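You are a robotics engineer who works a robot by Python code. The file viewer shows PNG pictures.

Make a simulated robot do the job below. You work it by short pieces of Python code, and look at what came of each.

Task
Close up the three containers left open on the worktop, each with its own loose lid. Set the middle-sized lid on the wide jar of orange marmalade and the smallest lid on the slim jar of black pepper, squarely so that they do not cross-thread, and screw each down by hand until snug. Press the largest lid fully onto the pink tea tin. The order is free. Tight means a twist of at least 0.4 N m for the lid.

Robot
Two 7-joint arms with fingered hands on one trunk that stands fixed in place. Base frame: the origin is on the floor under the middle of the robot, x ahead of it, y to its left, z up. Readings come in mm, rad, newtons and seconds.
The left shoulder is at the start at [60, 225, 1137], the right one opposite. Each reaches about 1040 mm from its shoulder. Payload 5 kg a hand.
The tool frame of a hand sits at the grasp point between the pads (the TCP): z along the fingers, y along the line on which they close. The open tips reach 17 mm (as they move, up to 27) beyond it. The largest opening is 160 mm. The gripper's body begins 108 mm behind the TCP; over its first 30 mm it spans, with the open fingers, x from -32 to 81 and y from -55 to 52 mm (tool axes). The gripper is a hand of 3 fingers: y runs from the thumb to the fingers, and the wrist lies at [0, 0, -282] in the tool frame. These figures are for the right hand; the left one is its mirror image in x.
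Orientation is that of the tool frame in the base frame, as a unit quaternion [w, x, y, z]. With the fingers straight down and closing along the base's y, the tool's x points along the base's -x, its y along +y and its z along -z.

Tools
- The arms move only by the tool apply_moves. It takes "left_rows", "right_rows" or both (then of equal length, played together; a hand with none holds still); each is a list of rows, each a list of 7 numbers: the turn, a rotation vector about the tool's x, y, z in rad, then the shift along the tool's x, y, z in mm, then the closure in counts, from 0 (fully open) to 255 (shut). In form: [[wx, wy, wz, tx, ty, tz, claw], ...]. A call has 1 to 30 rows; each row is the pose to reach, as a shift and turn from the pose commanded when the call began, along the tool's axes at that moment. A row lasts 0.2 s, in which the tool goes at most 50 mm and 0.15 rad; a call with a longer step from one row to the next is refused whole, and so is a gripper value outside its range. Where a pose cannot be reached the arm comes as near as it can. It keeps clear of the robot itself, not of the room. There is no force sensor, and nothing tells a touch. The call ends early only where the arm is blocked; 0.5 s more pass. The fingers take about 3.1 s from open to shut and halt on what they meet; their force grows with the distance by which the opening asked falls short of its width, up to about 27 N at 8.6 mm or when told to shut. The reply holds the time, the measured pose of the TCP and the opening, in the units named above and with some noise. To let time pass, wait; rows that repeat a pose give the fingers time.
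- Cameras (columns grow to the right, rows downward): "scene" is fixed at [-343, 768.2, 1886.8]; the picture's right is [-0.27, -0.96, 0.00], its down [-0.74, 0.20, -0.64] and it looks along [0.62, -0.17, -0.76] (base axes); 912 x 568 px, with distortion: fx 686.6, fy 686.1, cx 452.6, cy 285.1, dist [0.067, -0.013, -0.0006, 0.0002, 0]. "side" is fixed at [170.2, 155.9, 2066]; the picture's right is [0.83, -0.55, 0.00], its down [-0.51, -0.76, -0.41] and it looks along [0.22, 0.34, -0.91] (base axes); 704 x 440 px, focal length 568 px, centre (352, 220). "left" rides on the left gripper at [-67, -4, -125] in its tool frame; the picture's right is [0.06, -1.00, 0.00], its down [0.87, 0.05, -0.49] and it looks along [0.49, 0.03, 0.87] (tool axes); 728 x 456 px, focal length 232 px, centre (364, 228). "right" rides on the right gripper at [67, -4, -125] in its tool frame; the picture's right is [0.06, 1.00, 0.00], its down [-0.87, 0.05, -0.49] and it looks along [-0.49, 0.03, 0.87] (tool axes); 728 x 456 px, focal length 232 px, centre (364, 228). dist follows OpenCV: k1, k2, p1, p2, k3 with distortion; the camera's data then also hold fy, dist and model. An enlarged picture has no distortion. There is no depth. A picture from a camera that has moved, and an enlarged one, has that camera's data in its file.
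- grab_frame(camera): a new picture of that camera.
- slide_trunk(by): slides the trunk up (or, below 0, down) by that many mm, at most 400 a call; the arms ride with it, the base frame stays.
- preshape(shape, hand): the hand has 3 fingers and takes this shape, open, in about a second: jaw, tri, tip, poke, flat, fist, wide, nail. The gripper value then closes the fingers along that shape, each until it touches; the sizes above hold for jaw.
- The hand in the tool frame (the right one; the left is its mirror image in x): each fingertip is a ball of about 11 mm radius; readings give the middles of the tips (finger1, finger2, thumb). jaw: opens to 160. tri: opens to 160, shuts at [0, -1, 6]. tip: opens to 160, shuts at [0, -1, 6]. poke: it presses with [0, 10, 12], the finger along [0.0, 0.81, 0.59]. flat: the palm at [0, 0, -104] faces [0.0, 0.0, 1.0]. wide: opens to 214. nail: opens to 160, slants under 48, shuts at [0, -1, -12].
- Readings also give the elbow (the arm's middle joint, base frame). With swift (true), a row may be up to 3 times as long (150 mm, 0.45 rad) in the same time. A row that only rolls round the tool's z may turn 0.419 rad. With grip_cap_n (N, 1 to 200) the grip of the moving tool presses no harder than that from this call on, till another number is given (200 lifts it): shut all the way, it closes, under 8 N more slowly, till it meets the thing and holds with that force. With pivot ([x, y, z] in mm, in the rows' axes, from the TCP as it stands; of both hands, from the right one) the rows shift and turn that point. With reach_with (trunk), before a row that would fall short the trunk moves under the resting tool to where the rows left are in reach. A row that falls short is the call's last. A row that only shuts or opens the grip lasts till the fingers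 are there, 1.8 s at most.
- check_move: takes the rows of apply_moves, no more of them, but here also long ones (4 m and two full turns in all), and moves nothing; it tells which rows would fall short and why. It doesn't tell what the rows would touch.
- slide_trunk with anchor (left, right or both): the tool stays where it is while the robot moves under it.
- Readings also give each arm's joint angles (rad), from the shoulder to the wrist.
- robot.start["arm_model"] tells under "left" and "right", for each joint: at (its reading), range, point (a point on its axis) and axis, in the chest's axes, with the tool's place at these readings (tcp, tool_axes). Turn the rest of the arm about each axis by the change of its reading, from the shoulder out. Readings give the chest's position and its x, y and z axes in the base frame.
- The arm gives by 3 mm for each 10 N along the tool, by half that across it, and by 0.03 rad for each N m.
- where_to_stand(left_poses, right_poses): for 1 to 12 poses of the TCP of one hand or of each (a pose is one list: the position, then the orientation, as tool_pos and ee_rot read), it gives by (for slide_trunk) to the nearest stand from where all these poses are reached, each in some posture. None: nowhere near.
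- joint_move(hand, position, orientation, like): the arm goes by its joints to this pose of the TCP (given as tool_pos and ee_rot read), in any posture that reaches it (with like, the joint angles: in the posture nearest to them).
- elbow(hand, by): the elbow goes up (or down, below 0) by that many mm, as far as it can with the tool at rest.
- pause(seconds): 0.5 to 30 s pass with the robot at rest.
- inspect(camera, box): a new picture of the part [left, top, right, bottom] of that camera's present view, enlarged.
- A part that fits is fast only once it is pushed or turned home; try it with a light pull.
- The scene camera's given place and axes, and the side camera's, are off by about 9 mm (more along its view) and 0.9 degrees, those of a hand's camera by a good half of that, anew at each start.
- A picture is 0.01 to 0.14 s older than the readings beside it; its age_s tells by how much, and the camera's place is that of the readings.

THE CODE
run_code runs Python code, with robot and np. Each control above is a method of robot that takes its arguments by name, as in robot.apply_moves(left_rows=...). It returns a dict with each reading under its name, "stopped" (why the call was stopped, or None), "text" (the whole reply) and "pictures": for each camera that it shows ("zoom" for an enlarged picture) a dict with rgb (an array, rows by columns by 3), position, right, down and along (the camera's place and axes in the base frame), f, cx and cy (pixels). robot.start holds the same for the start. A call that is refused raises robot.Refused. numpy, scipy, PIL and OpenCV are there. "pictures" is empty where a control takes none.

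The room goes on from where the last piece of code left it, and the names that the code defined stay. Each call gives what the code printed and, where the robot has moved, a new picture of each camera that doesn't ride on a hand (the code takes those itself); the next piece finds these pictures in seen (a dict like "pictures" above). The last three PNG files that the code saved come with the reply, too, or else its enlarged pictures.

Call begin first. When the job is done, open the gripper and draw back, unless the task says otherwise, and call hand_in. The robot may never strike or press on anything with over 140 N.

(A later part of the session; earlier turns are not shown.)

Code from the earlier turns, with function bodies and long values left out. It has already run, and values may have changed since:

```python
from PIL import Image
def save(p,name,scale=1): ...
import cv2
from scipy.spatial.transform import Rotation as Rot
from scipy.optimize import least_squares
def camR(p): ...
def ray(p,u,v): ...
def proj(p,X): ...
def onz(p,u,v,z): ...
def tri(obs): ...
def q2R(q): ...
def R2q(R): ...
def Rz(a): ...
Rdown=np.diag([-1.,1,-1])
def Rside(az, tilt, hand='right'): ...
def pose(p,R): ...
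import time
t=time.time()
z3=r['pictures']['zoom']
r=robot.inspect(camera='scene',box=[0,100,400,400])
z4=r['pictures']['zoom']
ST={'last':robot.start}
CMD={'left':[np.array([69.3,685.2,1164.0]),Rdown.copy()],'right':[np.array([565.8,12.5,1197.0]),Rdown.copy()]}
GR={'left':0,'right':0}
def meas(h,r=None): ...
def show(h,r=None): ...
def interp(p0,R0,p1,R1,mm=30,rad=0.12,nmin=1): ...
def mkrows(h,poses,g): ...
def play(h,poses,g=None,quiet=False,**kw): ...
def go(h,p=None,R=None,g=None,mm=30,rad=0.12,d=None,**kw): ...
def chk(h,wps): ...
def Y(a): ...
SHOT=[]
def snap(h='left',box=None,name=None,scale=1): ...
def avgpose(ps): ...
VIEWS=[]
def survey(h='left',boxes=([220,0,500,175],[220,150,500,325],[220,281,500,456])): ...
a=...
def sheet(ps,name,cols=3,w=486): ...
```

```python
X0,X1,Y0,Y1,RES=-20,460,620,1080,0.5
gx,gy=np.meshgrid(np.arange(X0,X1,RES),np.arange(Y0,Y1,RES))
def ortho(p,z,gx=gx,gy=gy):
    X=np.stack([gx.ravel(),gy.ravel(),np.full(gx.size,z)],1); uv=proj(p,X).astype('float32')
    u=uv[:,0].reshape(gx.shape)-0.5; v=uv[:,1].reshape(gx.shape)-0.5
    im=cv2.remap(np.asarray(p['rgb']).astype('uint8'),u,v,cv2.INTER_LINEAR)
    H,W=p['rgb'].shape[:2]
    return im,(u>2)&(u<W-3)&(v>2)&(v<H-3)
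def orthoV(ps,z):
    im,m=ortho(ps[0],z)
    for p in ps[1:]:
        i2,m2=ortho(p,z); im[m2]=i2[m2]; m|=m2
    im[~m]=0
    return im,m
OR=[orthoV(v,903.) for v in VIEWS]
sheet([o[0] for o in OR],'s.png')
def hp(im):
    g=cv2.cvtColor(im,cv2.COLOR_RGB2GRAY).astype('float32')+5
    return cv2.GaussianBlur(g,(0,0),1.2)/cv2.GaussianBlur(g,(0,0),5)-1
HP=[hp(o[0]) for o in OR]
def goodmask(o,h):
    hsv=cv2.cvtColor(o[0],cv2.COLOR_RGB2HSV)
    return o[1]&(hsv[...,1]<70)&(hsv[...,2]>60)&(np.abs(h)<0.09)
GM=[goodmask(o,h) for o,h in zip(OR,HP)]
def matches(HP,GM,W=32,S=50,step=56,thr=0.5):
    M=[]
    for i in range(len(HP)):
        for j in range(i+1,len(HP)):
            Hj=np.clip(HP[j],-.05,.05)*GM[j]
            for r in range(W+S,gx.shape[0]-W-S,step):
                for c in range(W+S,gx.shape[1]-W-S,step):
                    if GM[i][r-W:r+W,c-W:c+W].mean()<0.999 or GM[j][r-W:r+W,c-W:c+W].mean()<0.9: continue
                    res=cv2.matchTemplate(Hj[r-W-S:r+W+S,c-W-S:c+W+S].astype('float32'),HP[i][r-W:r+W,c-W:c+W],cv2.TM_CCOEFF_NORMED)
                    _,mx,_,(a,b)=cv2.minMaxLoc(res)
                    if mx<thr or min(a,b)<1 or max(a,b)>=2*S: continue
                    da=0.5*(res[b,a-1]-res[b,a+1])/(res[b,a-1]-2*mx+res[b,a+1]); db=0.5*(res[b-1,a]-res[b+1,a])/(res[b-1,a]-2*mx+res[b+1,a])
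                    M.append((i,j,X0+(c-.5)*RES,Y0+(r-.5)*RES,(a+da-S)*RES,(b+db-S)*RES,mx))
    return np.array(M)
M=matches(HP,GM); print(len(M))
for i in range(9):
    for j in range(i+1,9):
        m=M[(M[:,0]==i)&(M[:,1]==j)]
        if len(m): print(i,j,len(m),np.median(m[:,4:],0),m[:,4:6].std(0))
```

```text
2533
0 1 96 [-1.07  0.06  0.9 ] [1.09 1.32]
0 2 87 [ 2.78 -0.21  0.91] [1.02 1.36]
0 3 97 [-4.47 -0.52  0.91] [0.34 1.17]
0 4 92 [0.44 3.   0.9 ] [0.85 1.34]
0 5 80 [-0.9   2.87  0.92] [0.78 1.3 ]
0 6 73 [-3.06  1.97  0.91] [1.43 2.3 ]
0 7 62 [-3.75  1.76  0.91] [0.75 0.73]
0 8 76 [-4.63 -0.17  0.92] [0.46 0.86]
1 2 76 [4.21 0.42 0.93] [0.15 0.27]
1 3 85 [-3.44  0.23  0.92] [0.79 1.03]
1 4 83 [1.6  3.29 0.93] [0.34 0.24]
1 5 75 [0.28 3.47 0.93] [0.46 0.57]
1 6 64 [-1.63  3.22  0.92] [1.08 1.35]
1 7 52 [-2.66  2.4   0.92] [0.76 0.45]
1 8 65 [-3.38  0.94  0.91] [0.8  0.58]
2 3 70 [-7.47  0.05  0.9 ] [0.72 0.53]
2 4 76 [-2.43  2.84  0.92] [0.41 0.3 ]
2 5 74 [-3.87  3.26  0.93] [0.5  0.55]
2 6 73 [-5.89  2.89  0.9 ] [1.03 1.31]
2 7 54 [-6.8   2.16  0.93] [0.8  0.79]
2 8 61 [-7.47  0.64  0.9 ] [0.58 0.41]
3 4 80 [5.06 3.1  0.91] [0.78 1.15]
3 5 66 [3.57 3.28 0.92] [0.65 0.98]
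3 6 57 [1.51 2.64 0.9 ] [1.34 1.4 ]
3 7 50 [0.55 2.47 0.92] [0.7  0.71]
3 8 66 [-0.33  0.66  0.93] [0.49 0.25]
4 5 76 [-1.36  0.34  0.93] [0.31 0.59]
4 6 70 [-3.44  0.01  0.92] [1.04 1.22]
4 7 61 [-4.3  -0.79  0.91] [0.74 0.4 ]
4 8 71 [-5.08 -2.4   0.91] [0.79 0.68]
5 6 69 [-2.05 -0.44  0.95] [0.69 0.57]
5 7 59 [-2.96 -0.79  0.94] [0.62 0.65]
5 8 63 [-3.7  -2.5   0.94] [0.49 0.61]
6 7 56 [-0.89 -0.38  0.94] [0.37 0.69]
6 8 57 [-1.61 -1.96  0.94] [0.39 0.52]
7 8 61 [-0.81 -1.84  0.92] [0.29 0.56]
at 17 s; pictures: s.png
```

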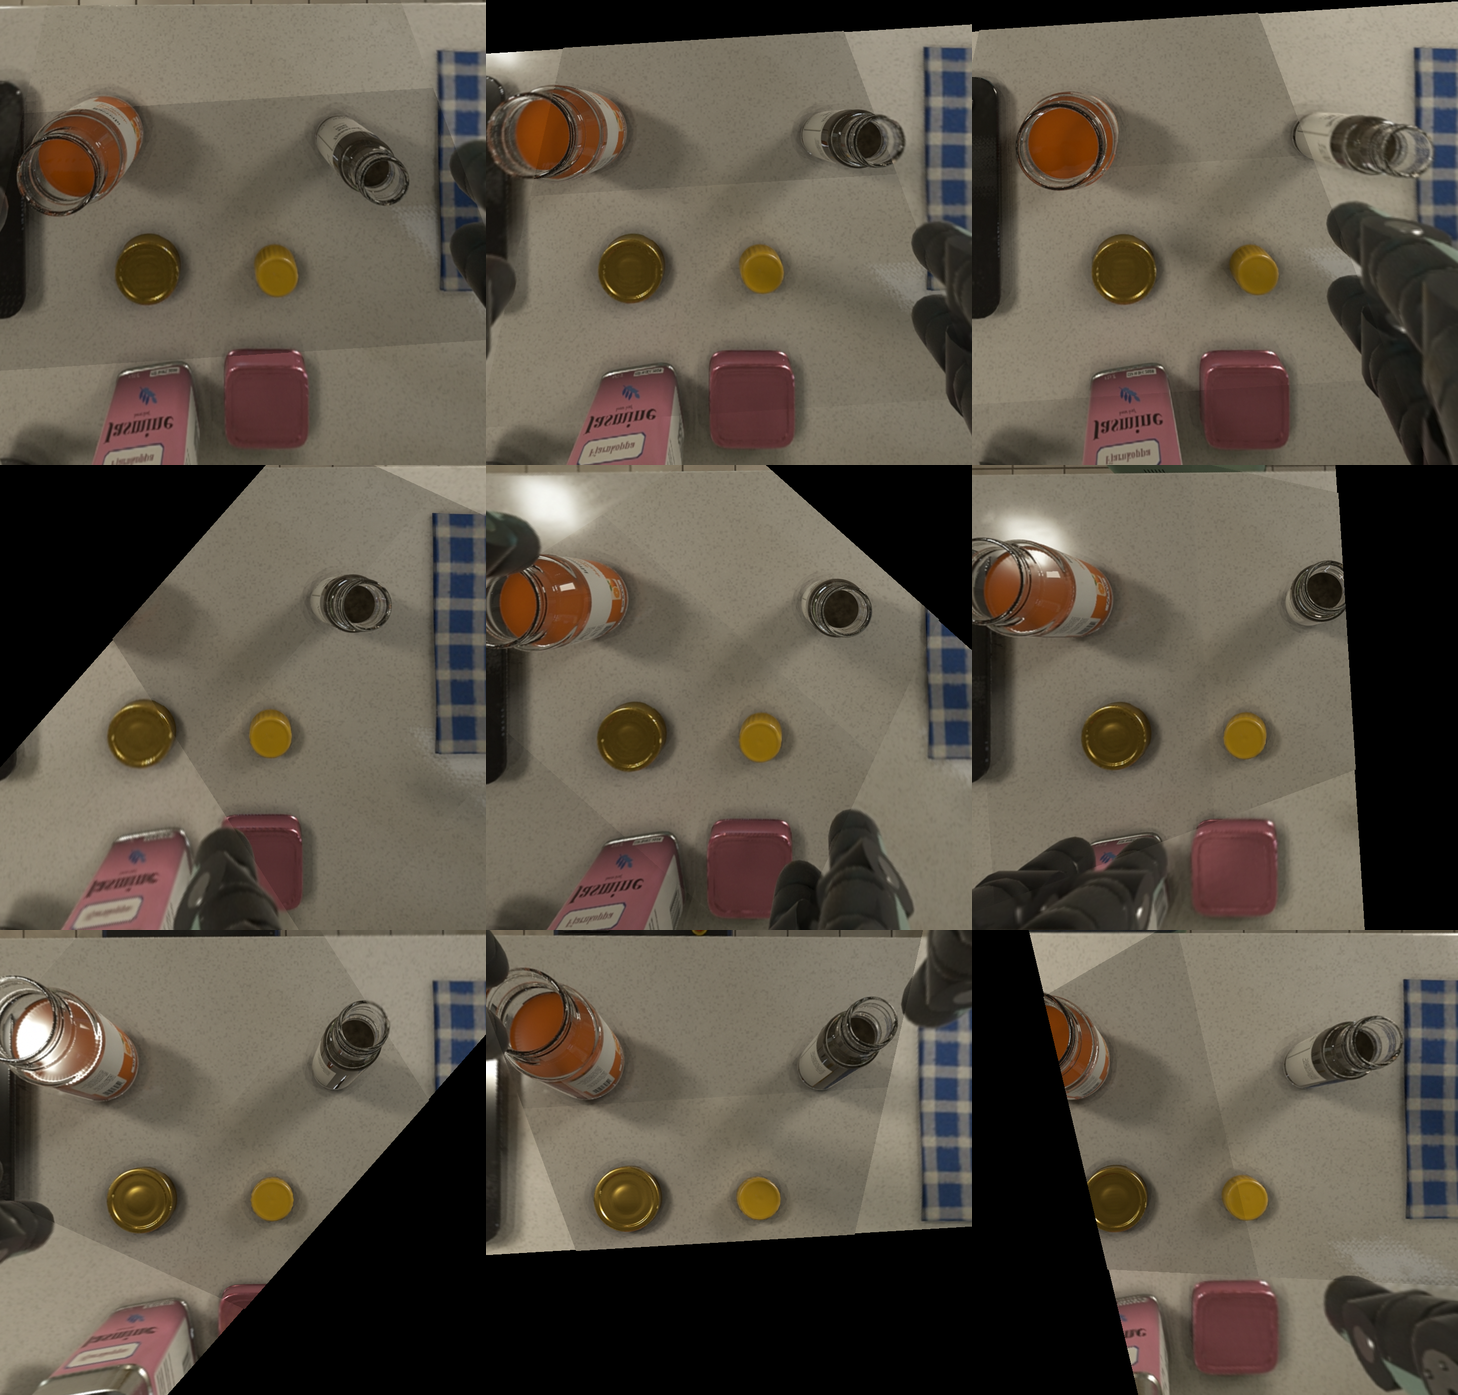

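```python
def rel(p):
    P,R=p['cmd']; return R.T@(p['position']-P), R.T@camR(p)
Rn=np.array([[0.06,-1,0],[0.87,0.05,-0.49],[0.49,0.03,0.87]]).T; Rn=Rot.from_matrix(Rn).as_matrix()
for v in VIEWS:
    t,R=rel(v[0]); print(t,np.degrees(Rot.from_matrix(R@Rn.T).as_rotvec()))
for k in range(6):
    r=robot.pause(seconds=0.5); ST['last']=r; p=snap('left'); t,R=rel(p); P,Rm=meas('left')
    print(P-CMD['left'][0],np.degrees(Rot.from_matrix(Rm@CMD['left'][1].T).as_rotvec()),'|',t,np.degrees(Rot.from_matrix(R@Rn.T).as_rotvec()),'|',Rm.T@(p['position']-P),r['left_joint angles'])
def Rx(a): return Rot.from_euler('x',a,degrees=True).as_matrix()
def Ry(a): return Rot.from_euler('y',a,degrees=True).as_matrix()
go('left',(200,790,1090),Y(30),rad=0.14)
go('left',(200,790,1090),Y(-90),rad=0.14)
go('left',(200,860,1070),Rx(25)@Y(-90)); survey()
go('left',(200,800,1100),Ry(25)@Y(-90)); survey()
go('left',(200,800,1100),Ry(-25)@Y(-90)); survey()
go('left',(200,780,1080),Rx(-15)@Y(-90)); survey()
sheet([v[0] for v in VIEWS[9:]],'s.png',cols=2,w=728)
```

```text
[ -68.8   -4.5 -122.6] [0.11 0.15 0.16]
[ -67.5   -4.1 -125.7] [0.1  0.07 0.07]
[ -67.2   -4.2 -124.1] [0.03 0.33 0.2 ]
[ -64.49   -4.1  -123.2 ] [-0.05 -0.06  0.17]
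[ -67.03   -2.26 -123.8 ] [ 0.12 -0.06 -0.13]
[ -67.1   -3.3 -122. ] [0.23 0.01 0.26]
[ -68.38   -4.74 -123.6 ] [0.31 0.1  0.26]
[ -66.1   -5.5 -123.6] [ 0.02  0.1  -0.02]
[ -66.72   -5.19 -125.  ] [-0.17 -0.08 -0.21]
[ 0.4  1.2 -0.3] [-0.23  0.02  0.13] | [ -65.22   -4.75 -124.7 ] [-0.17 -0.1   0.11] | [ -65.35   -3.15 -125.04] [0.719, 0.269, -0.648, 1.36, -0.339, 1.456, 2.786]
[ 0.4  1.1 -0.3] [-0.23  0.02  0.13] | [ -65.22   -4.75 -124.7 ] [-0.17 -0.1   0.14] | [ -65.37   -3.24 -125.04] [0.719, 0.269, -0.648, 1.36, -0.339, 1.456, 2.784]
[ 0.4  1.1 -0.3] [-0.23  0.02  0.13] | [ -65.22   -4.75 -124.7 ] [-0.17 -0.1   0.14] | [ -65.37   -3.24 -125.04] [0.719, 0.269, -0.648, 1.36, -0.339, 1.456, 2.784]
[ 0.4  1.2 -0.3] [-0.23  0.02  0.13] | [ -65.22   -4.75 -124.7 ] [-0.17 -0.1   0.14] | [ -65.35   -3.15 -125.04] [0.719, 0.269, -0.648, 1.36, -0.339, 1.456, 2.784]
[ 0.3  1.2 -0.3] [-0.23  0.02  0.13] | [ -65.22   -4.75 -124.7 ] [-0.17 -0.1   0.14] | [ -65.25   -3.16 -125.04] [0.719, 0.269, -0.648, 1.36, -0.339, 1.456, 2.784]
[ 0.3  1.2 -0.3] [-0.23  0.02  0.13] | [ -65.22   -4.75 -124.7 ] [-0.17 -0.1   0.14] | [ -65.25   -3.16 -125.04] [0.719, 0.269, -0.648, 1.36, -0.339, 1.456, 2.784]
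["left joints allow a turn about the tool's z of: [3.491, -4.363]"]
left t 24.3 p [ 201.8  790.1 1089.7] dp [ 1.8  0.1 -0.3] dR(deg) [ 0.    0.   -0.09] open 159.9 q [1.012, 0.208, -0.319, 1.401, -0.429, 1.424, 0.375] elb [112.1, 458.6, 1463.6] chest 1136.6 stop None
["left joints allow a turn about the tool's z of: [1.396, -6.283]"]
left t 27.7 p [ 201.5  789.8 1089.2] dp [ 1.5 -0.2 -0.8] dR(deg) [-0.16 -0.   -0.08] open 159.9 q [1.171, 0.201, -0.122, 1.403, -0.482, 1.424, -1.682] elb [102.5, 460.0, 1460.3] chest 1136.6 stop None
["left joints allow a turn about the tool's z of: [1.745, -4.363]"]
left t 28.9 p [ 199.6  860.1 1068.8] dp [-0.4  0.1 -1.2] dR(deg) [ 0.08 -0.08 -0.02] open 159.9 q [1.108, 0.133, -0.157, 1.663, -0.536, 0.717, -1.232] elb [96.9, 438.2, 1476.1] chest 1136.6 stop None
pose scatter [0. 0. 0.]
["left joints allow a turn about the tool's z of: [1.396, -4.712]"]
left t 30.5 p [ 200.4  799.6 1099.6] dp [ 0.4 -0.4 -0.4] dR(deg) [-0.03 -0.09  0.25] open 159.9 q [0.967, 0.368, -0.145, 1.201, -1.054, 1.799, -1.56] elb [160.1, 489.5, 1423.5] chest 1136.4 stop None
pose scatter [0. 0. 0.]
["left joints allow a turn about the tool's z of: [0.873, -5.236]"]
left t 32.5 p [ 201.4  800.3 1100.6] dp [1.4 0.3 0.6] dR(deg) [ 0.21 -0.15 -0.2 ] open 159.9 q [1.468, 0.182, -0.07, 1.463, 0.086, 1.389, -2.128] elb [69.9, 460.7, 1463.5] chest 1136.4 stop None
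pose scatter [0. 0. 0.]
["left joints allow a turn about the tool's z of: [1.222, -6.283]"]
left t 33.9 p [ 201.6  780.4 1079.1] dp [ 1.6  0.4 -0.9] dR(deg) [0.14 0.09 0.07] open 159.9 q [1.236, 0.38, -0.105, 1.138, -0.579, 1.866, -1.922] elb [116.2, 513.5, 1412.0] chest 1136.4 stop None
pose scatter [0. 0. 0.]
at 34 s; pictures: scene, side, s.png
```

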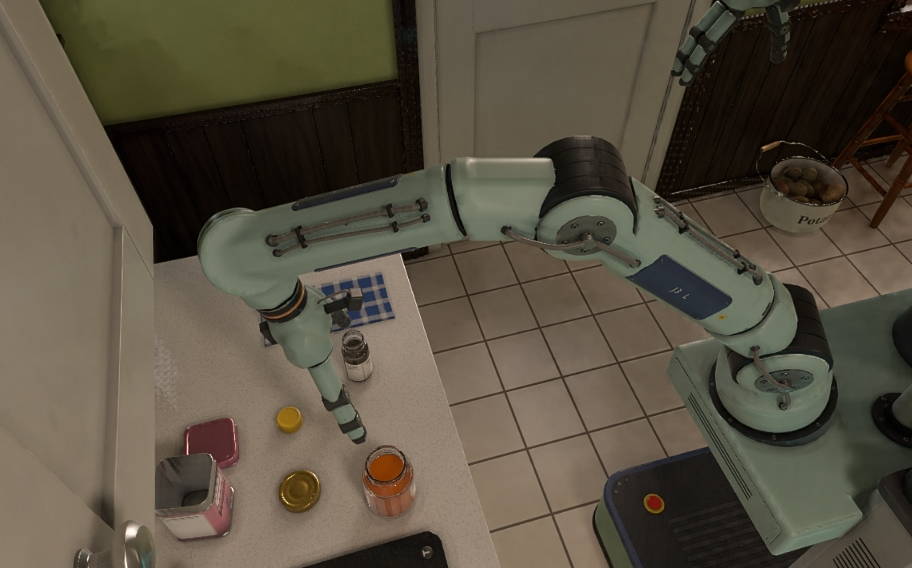

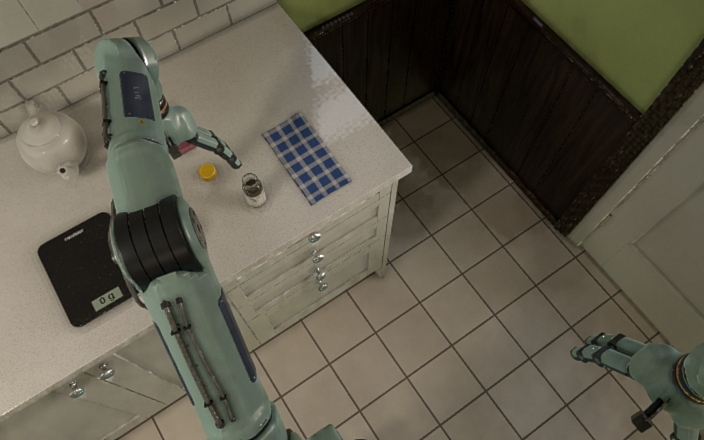

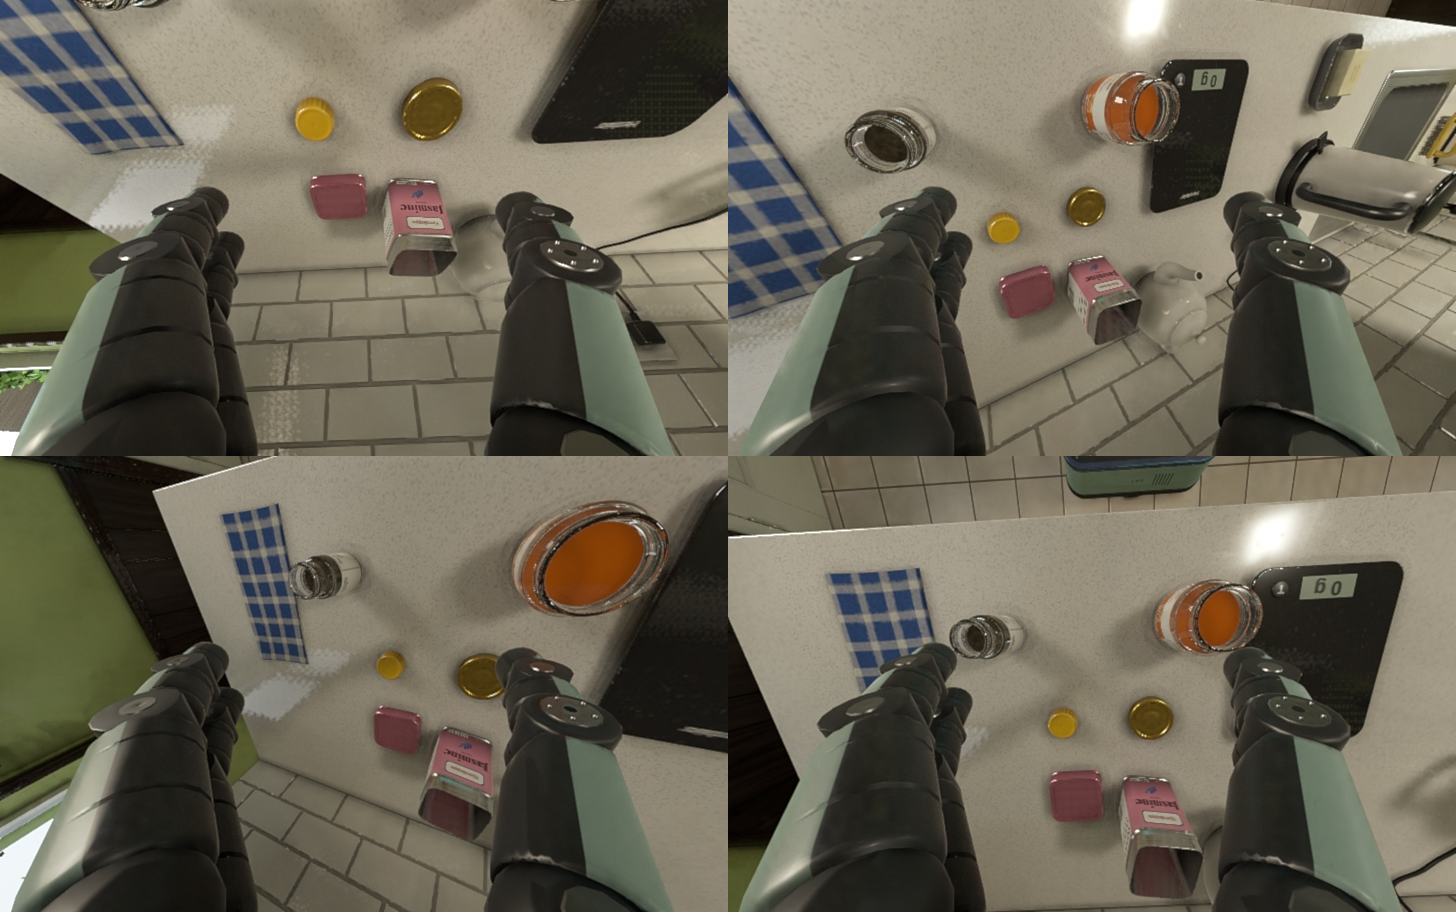

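```python
OR=[orthoV(v,903.) for v in VIEWS]; HP=[hp(o[0]) for o in OR]; GM=[goodmask(o,h) for o,h in zip(OR,HP)]
M=matches(HP,GM,thr=0.7,step=70); print(len(M))
def normxy(p,X):
    c=(X-p['position'])@camR(p); return c/c[:,2:]
I=M[:,0].astype(int);J=M[:,1].astype(int)
A=np.zeros((len(M),3));B=A.copy()
for k,v in enumerate(VIEWS):
    s=I==k; A[s]=normxy(v[0],np.c_[M[s,2:4],np.full(s.sum(),903.)])
    s=J==k; B[s]=normxy(v[0],np.c_[M[s,2:4]+M[s,4:6],np.full(s.sum(),903.)])
NV=len(VIEWS)
tn=np.array([-67,-4,-125.])
def camposes(x):
    th=tn+x[:3]; Rh=Rot.from_rotvec(np.radians(x[3:6])).as_matrix()@Rn
    Ps=[];Rs=[]
    for k,v in enumerate(VIEWS):
        P,R=v[0]['cmd']; d=x[8+6*k:14+6*k]
        R=Rot.from_rotvec(np.radians(d[3:])).as_matrix()@R; P=P+d[:3]
        Ps.append(P+R@th); Rs.append(R@Rh)
    return np.array(Ps),np.array(Rs)
def resid(x):
    Ps,Rs=camposes(x); z=x[6]; sc=np.array([1+x[7]/1000,1+x[7]/1000,1])
    da=np.einsum('nij,nj->ni',Rs[I],A*sc); db=np.einsum('nij,nj->ni',Rs[J],B*sc)
    Xa=Ps[I]+da*((z-Ps[I][:,2])/da[:,2])[:,None]; Xb=Ps[J]+db*((z-Ps[J][:,2])/db[:,2])[:,None]
    d=x[8:].reshape(-1,6)
    return np.r_[((Xa-Xb)[:,:2]/0.3).ravel(),(d[:,:3]/0.6).ravel(),(d[:,3:]/0.1).ravel(),x[:3]/5,x[3:6]/0.6,x[7]/3]
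x0=np.zeros(8+6*NV);x0[6]=903
sol=least_squares(resid,x0,loss='soft_l1',f_scale=2.0); x=sol.x
print('mount',x[:6],'z',x[6],'fscale',x[7]); print(x[8:].reshape(-1,6)); r_=resid(x)[:2*len(M)]*0.3; print('rms',r_.std(),np.median(abs(r_)))
cov=np.linalg.inv(sol.jac.T@sol.jac); print(np.sqrt(np.diag(cov))[:8])
Ps,Rs=camposes(x)
for k,v in enumerate(VIEWS): 
    P,R=v[0]['cmd']; print(k,v[0]['position']-(P+R@tn),np.degrees(Rot.from_matrix(camR(v[0])@(R@Rn).T).as_rotvec()))
```

```text
2963
mount [ 1.83  1.68  6.42  0.65  0.48 -0.21] z 913.0936268135238 fscale 0.010819487471522114
[[-0.37  0.3  -1.11  0.11  0.1  -0.1 ]
 [ 0.57 -0.62  1.34 -0.07  0.12  0.04]
 [-0.21  0.09  0.95  0.23 -0.1   0.01]
 [-0.01  0.95 -0.43 -0.23  0.02 -0.02]
 [-0.95 -0.34 -0.28 -0.07 -0.06  0.18]
 [-0.62  0.47 -0.79 -0.13 -0.08 -0.1 ]
 [ 0.87  0.41 -0.73 -0.16 -0.15 -0.05]
 [ 0.35 -0.57 -0.09 -0.05 -0.03 -0.08]
 [-0.87 -0.34  1.09 -0.2   0.12  0.29]
 [-0.12 -0.36 -0.26 -0.06  0.03 -0.01]
 [-0.21 -0.27  0.4   0.1  -0.15  0.11]
 [ 0.7  -0.31  0.55  0.16 -0.24 -0.24]
 [ 0.96  0.81 -0.2   0.11  0.14  0.04]]
rms 0.3023516387214593 0.015754893906319012
[0.33 0.27 0.9  0.04 0.04 0.13 1.27 0.35]
0 [-0.5 -1.8 -2.4] [ 0.15  0.11 -0.16]
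1 [-0.1 -0.5  0.7] [ 0.07  0.1  -0.07]
2 [-0.2 -0.2 -0.9] [ 0.33  0.03 -0.2 ]
3 [ 1.7   1.85 -1.8 ] [-0.08  0.   -0.17]
4 [ 1.25  1.2  -1.2 ] [-0.13  0.04  0.13]
5 [ 0.1  0.7 -3. ] [-0.23  0.01 -0.26]
6 [ 1.5   0.45 -1.4 ] [-0.29 -0.15 -0.26]
7 [ 1.5 -0.9 -1.4] [-0.1  -0.02  0.02]
8 [0.49 1.13 0.  ] [-0.15  0.11  0.21]
9 [ 0.7   0.95 -1.77] [-0.05  0.13 -0.07]
10 [ 1.    0.   -1.88] [ 0.01 -0.12  0.04]
11 [ 1.25  0.3  -1.2 ] [ 0.28 -0.22 -0.32]
12 [ 1.9   0.36 -1.78] [ 0.17  0.14 -0.15]
at 34 s; pictures: none, as the robot has not moved
```

```python
RD=np.array([[0.5,0.2,0.1,0.16,0.16,0],[1.2,-0.6,1.4,0,0.16,0],[0.6,-0.2,0.7,0.16,-0.16,0.08],[1.3,1.9,-1.6,-0.26,0.02,0.03],[0.2,-1,-1.8,-0.15,-0.06,0.23],[-0.4,0.7,-1.5,-0.11,-0.11,0],[1.8,0.4,-1.3,-0.21,-0.09,-0.08],[1.3,-0.5,-0.1,-0.16,0,0],[0.4,1.2,0,-0.22,0.13,0.36],[-0.4,0.1,-1.2,0.08,-0.08,-0.02],[0.4,-0.4,-0.4,-0.03,-0.09,0.25],[1.4,0.3,0.6,0.21,-0.15,-0.2],[1.6,0.4,-0.9,0.14,0.09,0.07]])
off=RD.mean(0); print('cmd offset',off)
def resid2(x):
    r=resid(x)[:2*len(M)]*3; d=x[8:].reshape(-1,6)
    e=d-RD; e2=d-np.r_[off[:3],0,0,0]
    return np.r_[r,(e[:,:3]/0.5).ravel(),(e[:,3:]/0.07).ravel(),(e2[:,:3]/0.7).ravel(),(e2[:,3:]/0.15).ravel(),x[:3]/4,x[3:6]/0.6,x[7]/1]
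sol=least_squares(resid2,x,loss='soft_l1',f_scale=2.0); x=sol.x
print('mount',x[:6],'z',x[6],'fscale',x[7]); cov=np.linalg.inv(sol.jac.T@sol.jac); print(np.sqrt(np.diag(cov))[:8]); print((x[8:].reshape(-1,6)-RD).std(0))
TH=tn+x[:3]; RH=Rot.from_rotvec(np.radians(x[3:6])).as_matrix()@Rn; ZT=x[6]
Ps,Rs=camposes(x)
def setpose(ps,P,R):
    for p in ps:
        p['position']=P.copy(); p['right'],p['down'],p['along']=R[:,0].copy(),R[:,1].copy(),R[:,2].copy()
for k,v in enumerate(VIEWS): setpose(v,Ps[k],Rs[k])
CMD['left'][0]=CMD['left'][0]+off[:3]
def patch(ps,c,z,half=60,res=0.25):
    g1,g2=np.meshgrid(np.arange(c[0]-half,c[0]+half,res)+res/2,np.arange(c[1]+half,c[1]-half,-res)-res/2)
    im=None
    for p in sorted(ps,key=lambda p:p['f']):
        i2,m2=ortho(p,z,g1,g2)
        if im is None: im=i2*0
        im[m2]=i2[m2]
    return im
def grid(im,half=60,res=0.25,step=10):
    im=im.copy(); n=im.shape[0]
    for k in np.arange(-half,half+1,step):
        q=int(round((k+half)/res))
        for k2 in np.arange(-half,half+1,step):
            q2=int(round((k2+half)/res)); cv2.circle(im,(q,q2),1,(0,255,255) if (k or k2) else (255,0,0),-1)
    return im
sheet([grid(patch(VIEWS[k],(85,750),1010)) for k in (0,1,2,4,6,7,10,11,12)],'a.png')
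sheet([grid(patch(VIEWS[k],(305,750),1010,40,1/6),40,1/6) for k in (0,1,3,4,6,7,8,10,12)],'b.png')
```

```text
cmd offset [ 0.76  0.19 -0.46 -0.03 -0.01  0.06]
mount [ 2.05  2.    6.31  0.65  0.47 -0.34] z 913.7983477146568 fscale -0.02987124991442344
[0.23 0.17 0.6  0.02 0.02 0.08 0.89 0.12]
[0.42 0.49 0.73 0.06 0.06 0.05]
at 34 s; pictures: a.png, b.png
```

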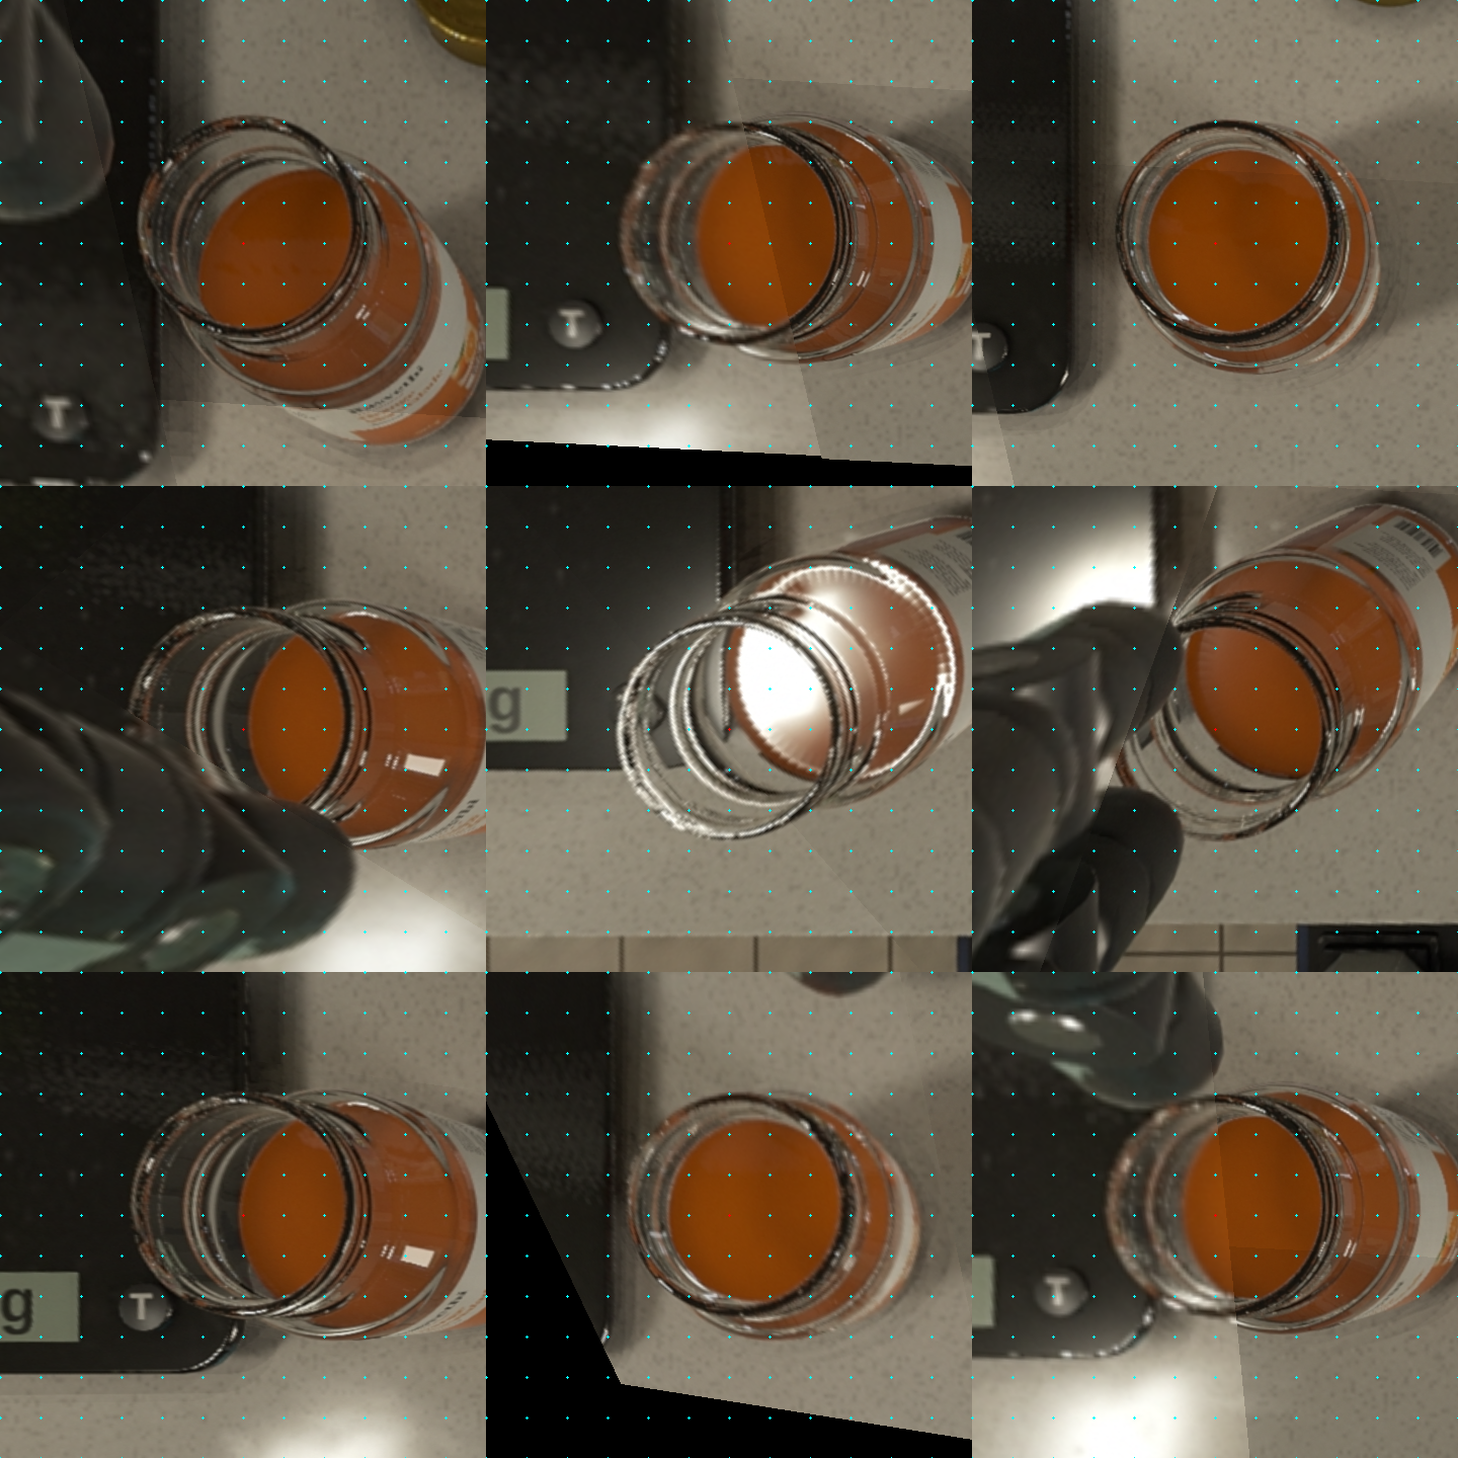

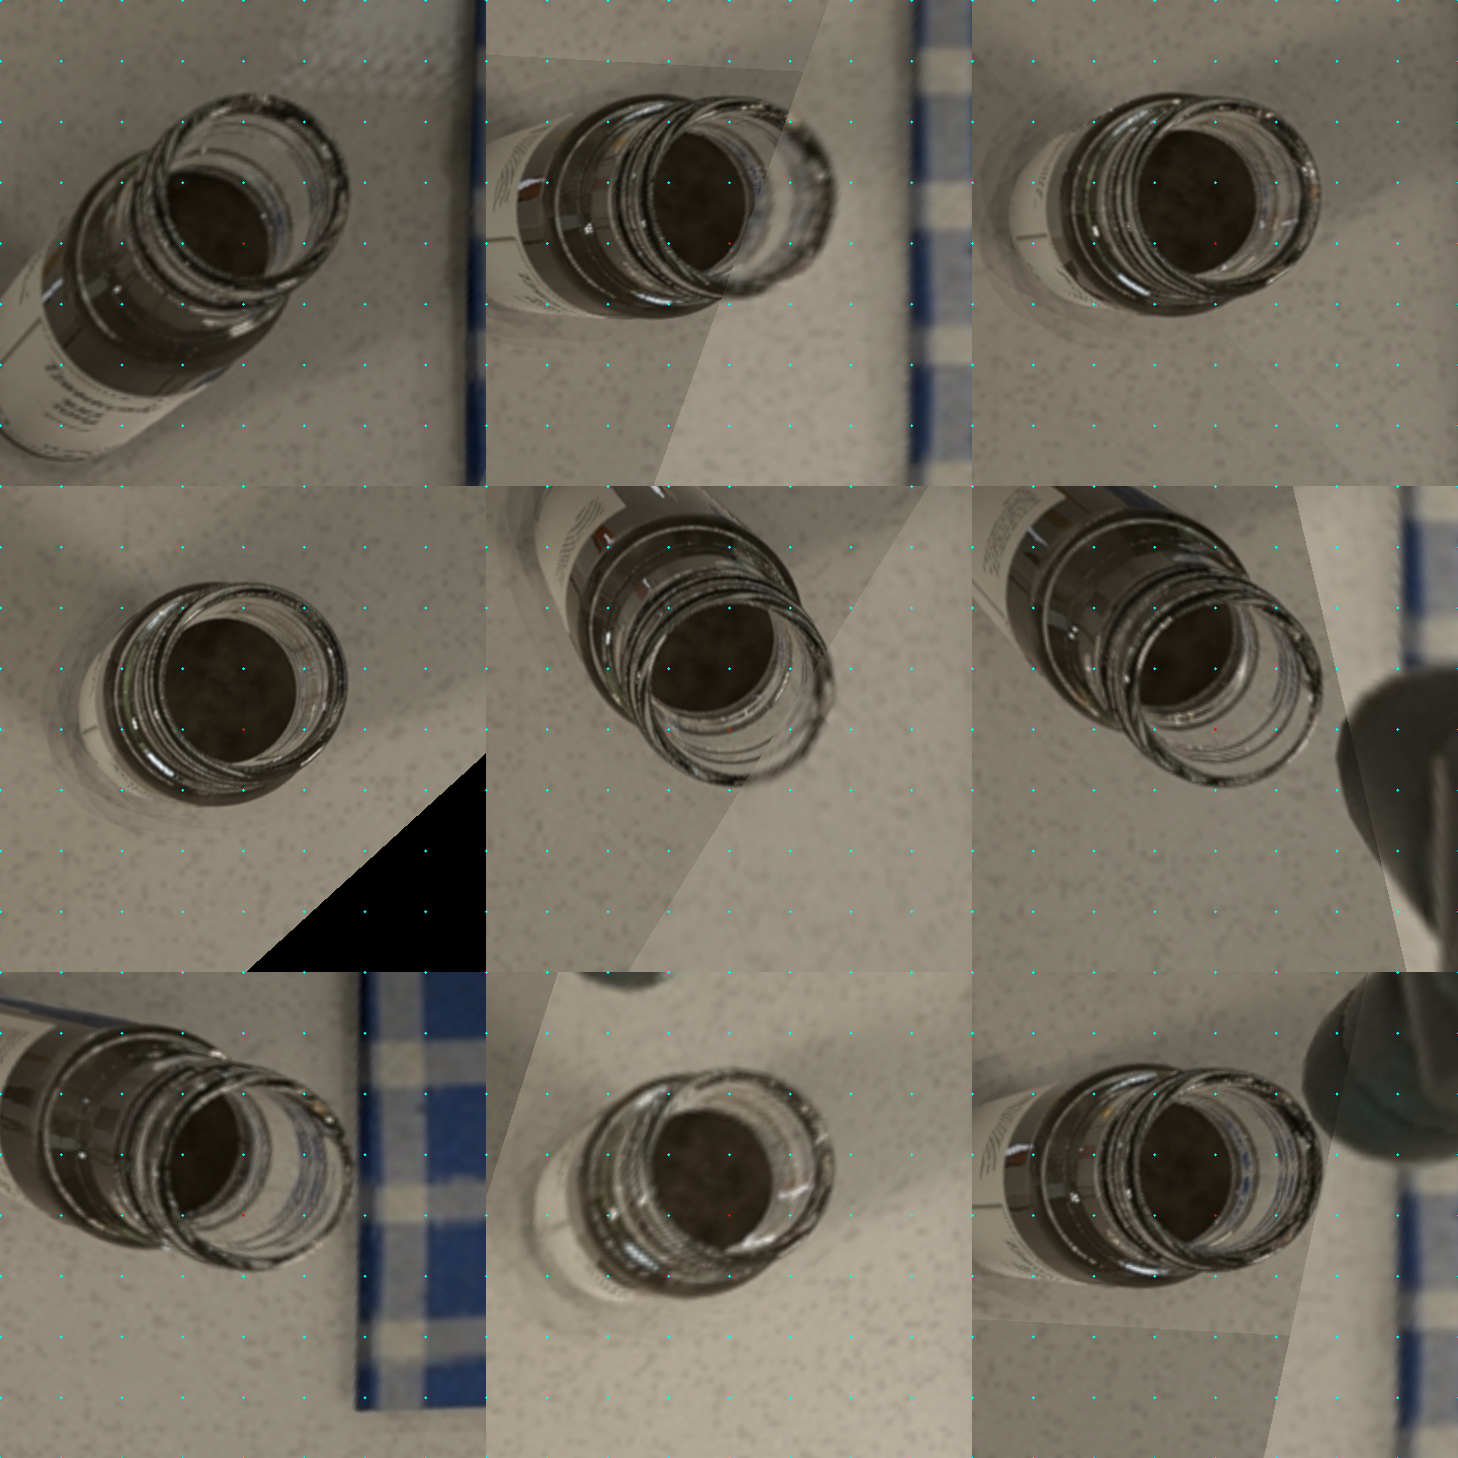

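```python
def bestpic(ps,X):
    for p in sorted(ps,key=lambda p:-p['f']):
        uv=proj(p,X); H,W=p['rgb'].shape[:2]
        if (uv>3).all() and (uv[:,0]<W-3).all() and (uv[:,1]<H-3).all(): return p
    return None
def circ(c,r,z,n=72):
    a=np.linspace(0,2*np.pi,n,endpoint=False); return np.c_[c[0]+r*np.cos(a),c[1]+r*np.sin(a),np.full(n,z)]
def meanpatch(ks,c,z,half,res):
    ims=[]
    for k in ks:
        im=patch(VIEWS[k],c,z,half,res).astype('float32'); ims.append(im/np.median(im[im>0])*100)
    return np.clip(np.median(ims,0),0,255).astype('uint8')
def ring(im,c,c0,r,half,res,col=(0,255,0)):
    im=im.copy()
    for X in circ(c,r,0,36):
        cv2.circle(im,(int(round(((X[0]-c0[0]+half)/res-.5)*8)),int(round(((c0[1]+half-X[1])/res-.5)*8))),8,col,-1,cv2.LINE_AA,3)
    return im
sheet([grid(meanpatch((0,1,2,4,6,7,10,11,12),(87,753),z,40,1/6),40,1/6) for z in (1012,1014,1016)]+
      [grid(meanpatch((0,1,3,4,6,7,8,10,12),(306,758),z,30,1/8),30,1/8) for z in (1009,1011,1013)],'a.png')
sheet([grid(patch(VIEWS[k],(125,882),926,40,1/6),40,1/6) for k in (0,4,7)]+
      [grid(patch(VIEWS[k],(250,882),930,30,1/8),30,1/8) for k in (0,5,7)]+[grid(patch(VIEWS[k],(240,1000),930,60,1/4),60,1/4) for k in (1,5,8)],'b.png')
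sheet([grid(patch(VIEWS[k],(135,1015),1015,60,1/4),60,1/4) for k in (0,1,2,3,4,9,10,11,12)],'c.png')
```

```text
at 34 s; pictures: a.png, b.png, c.png
```

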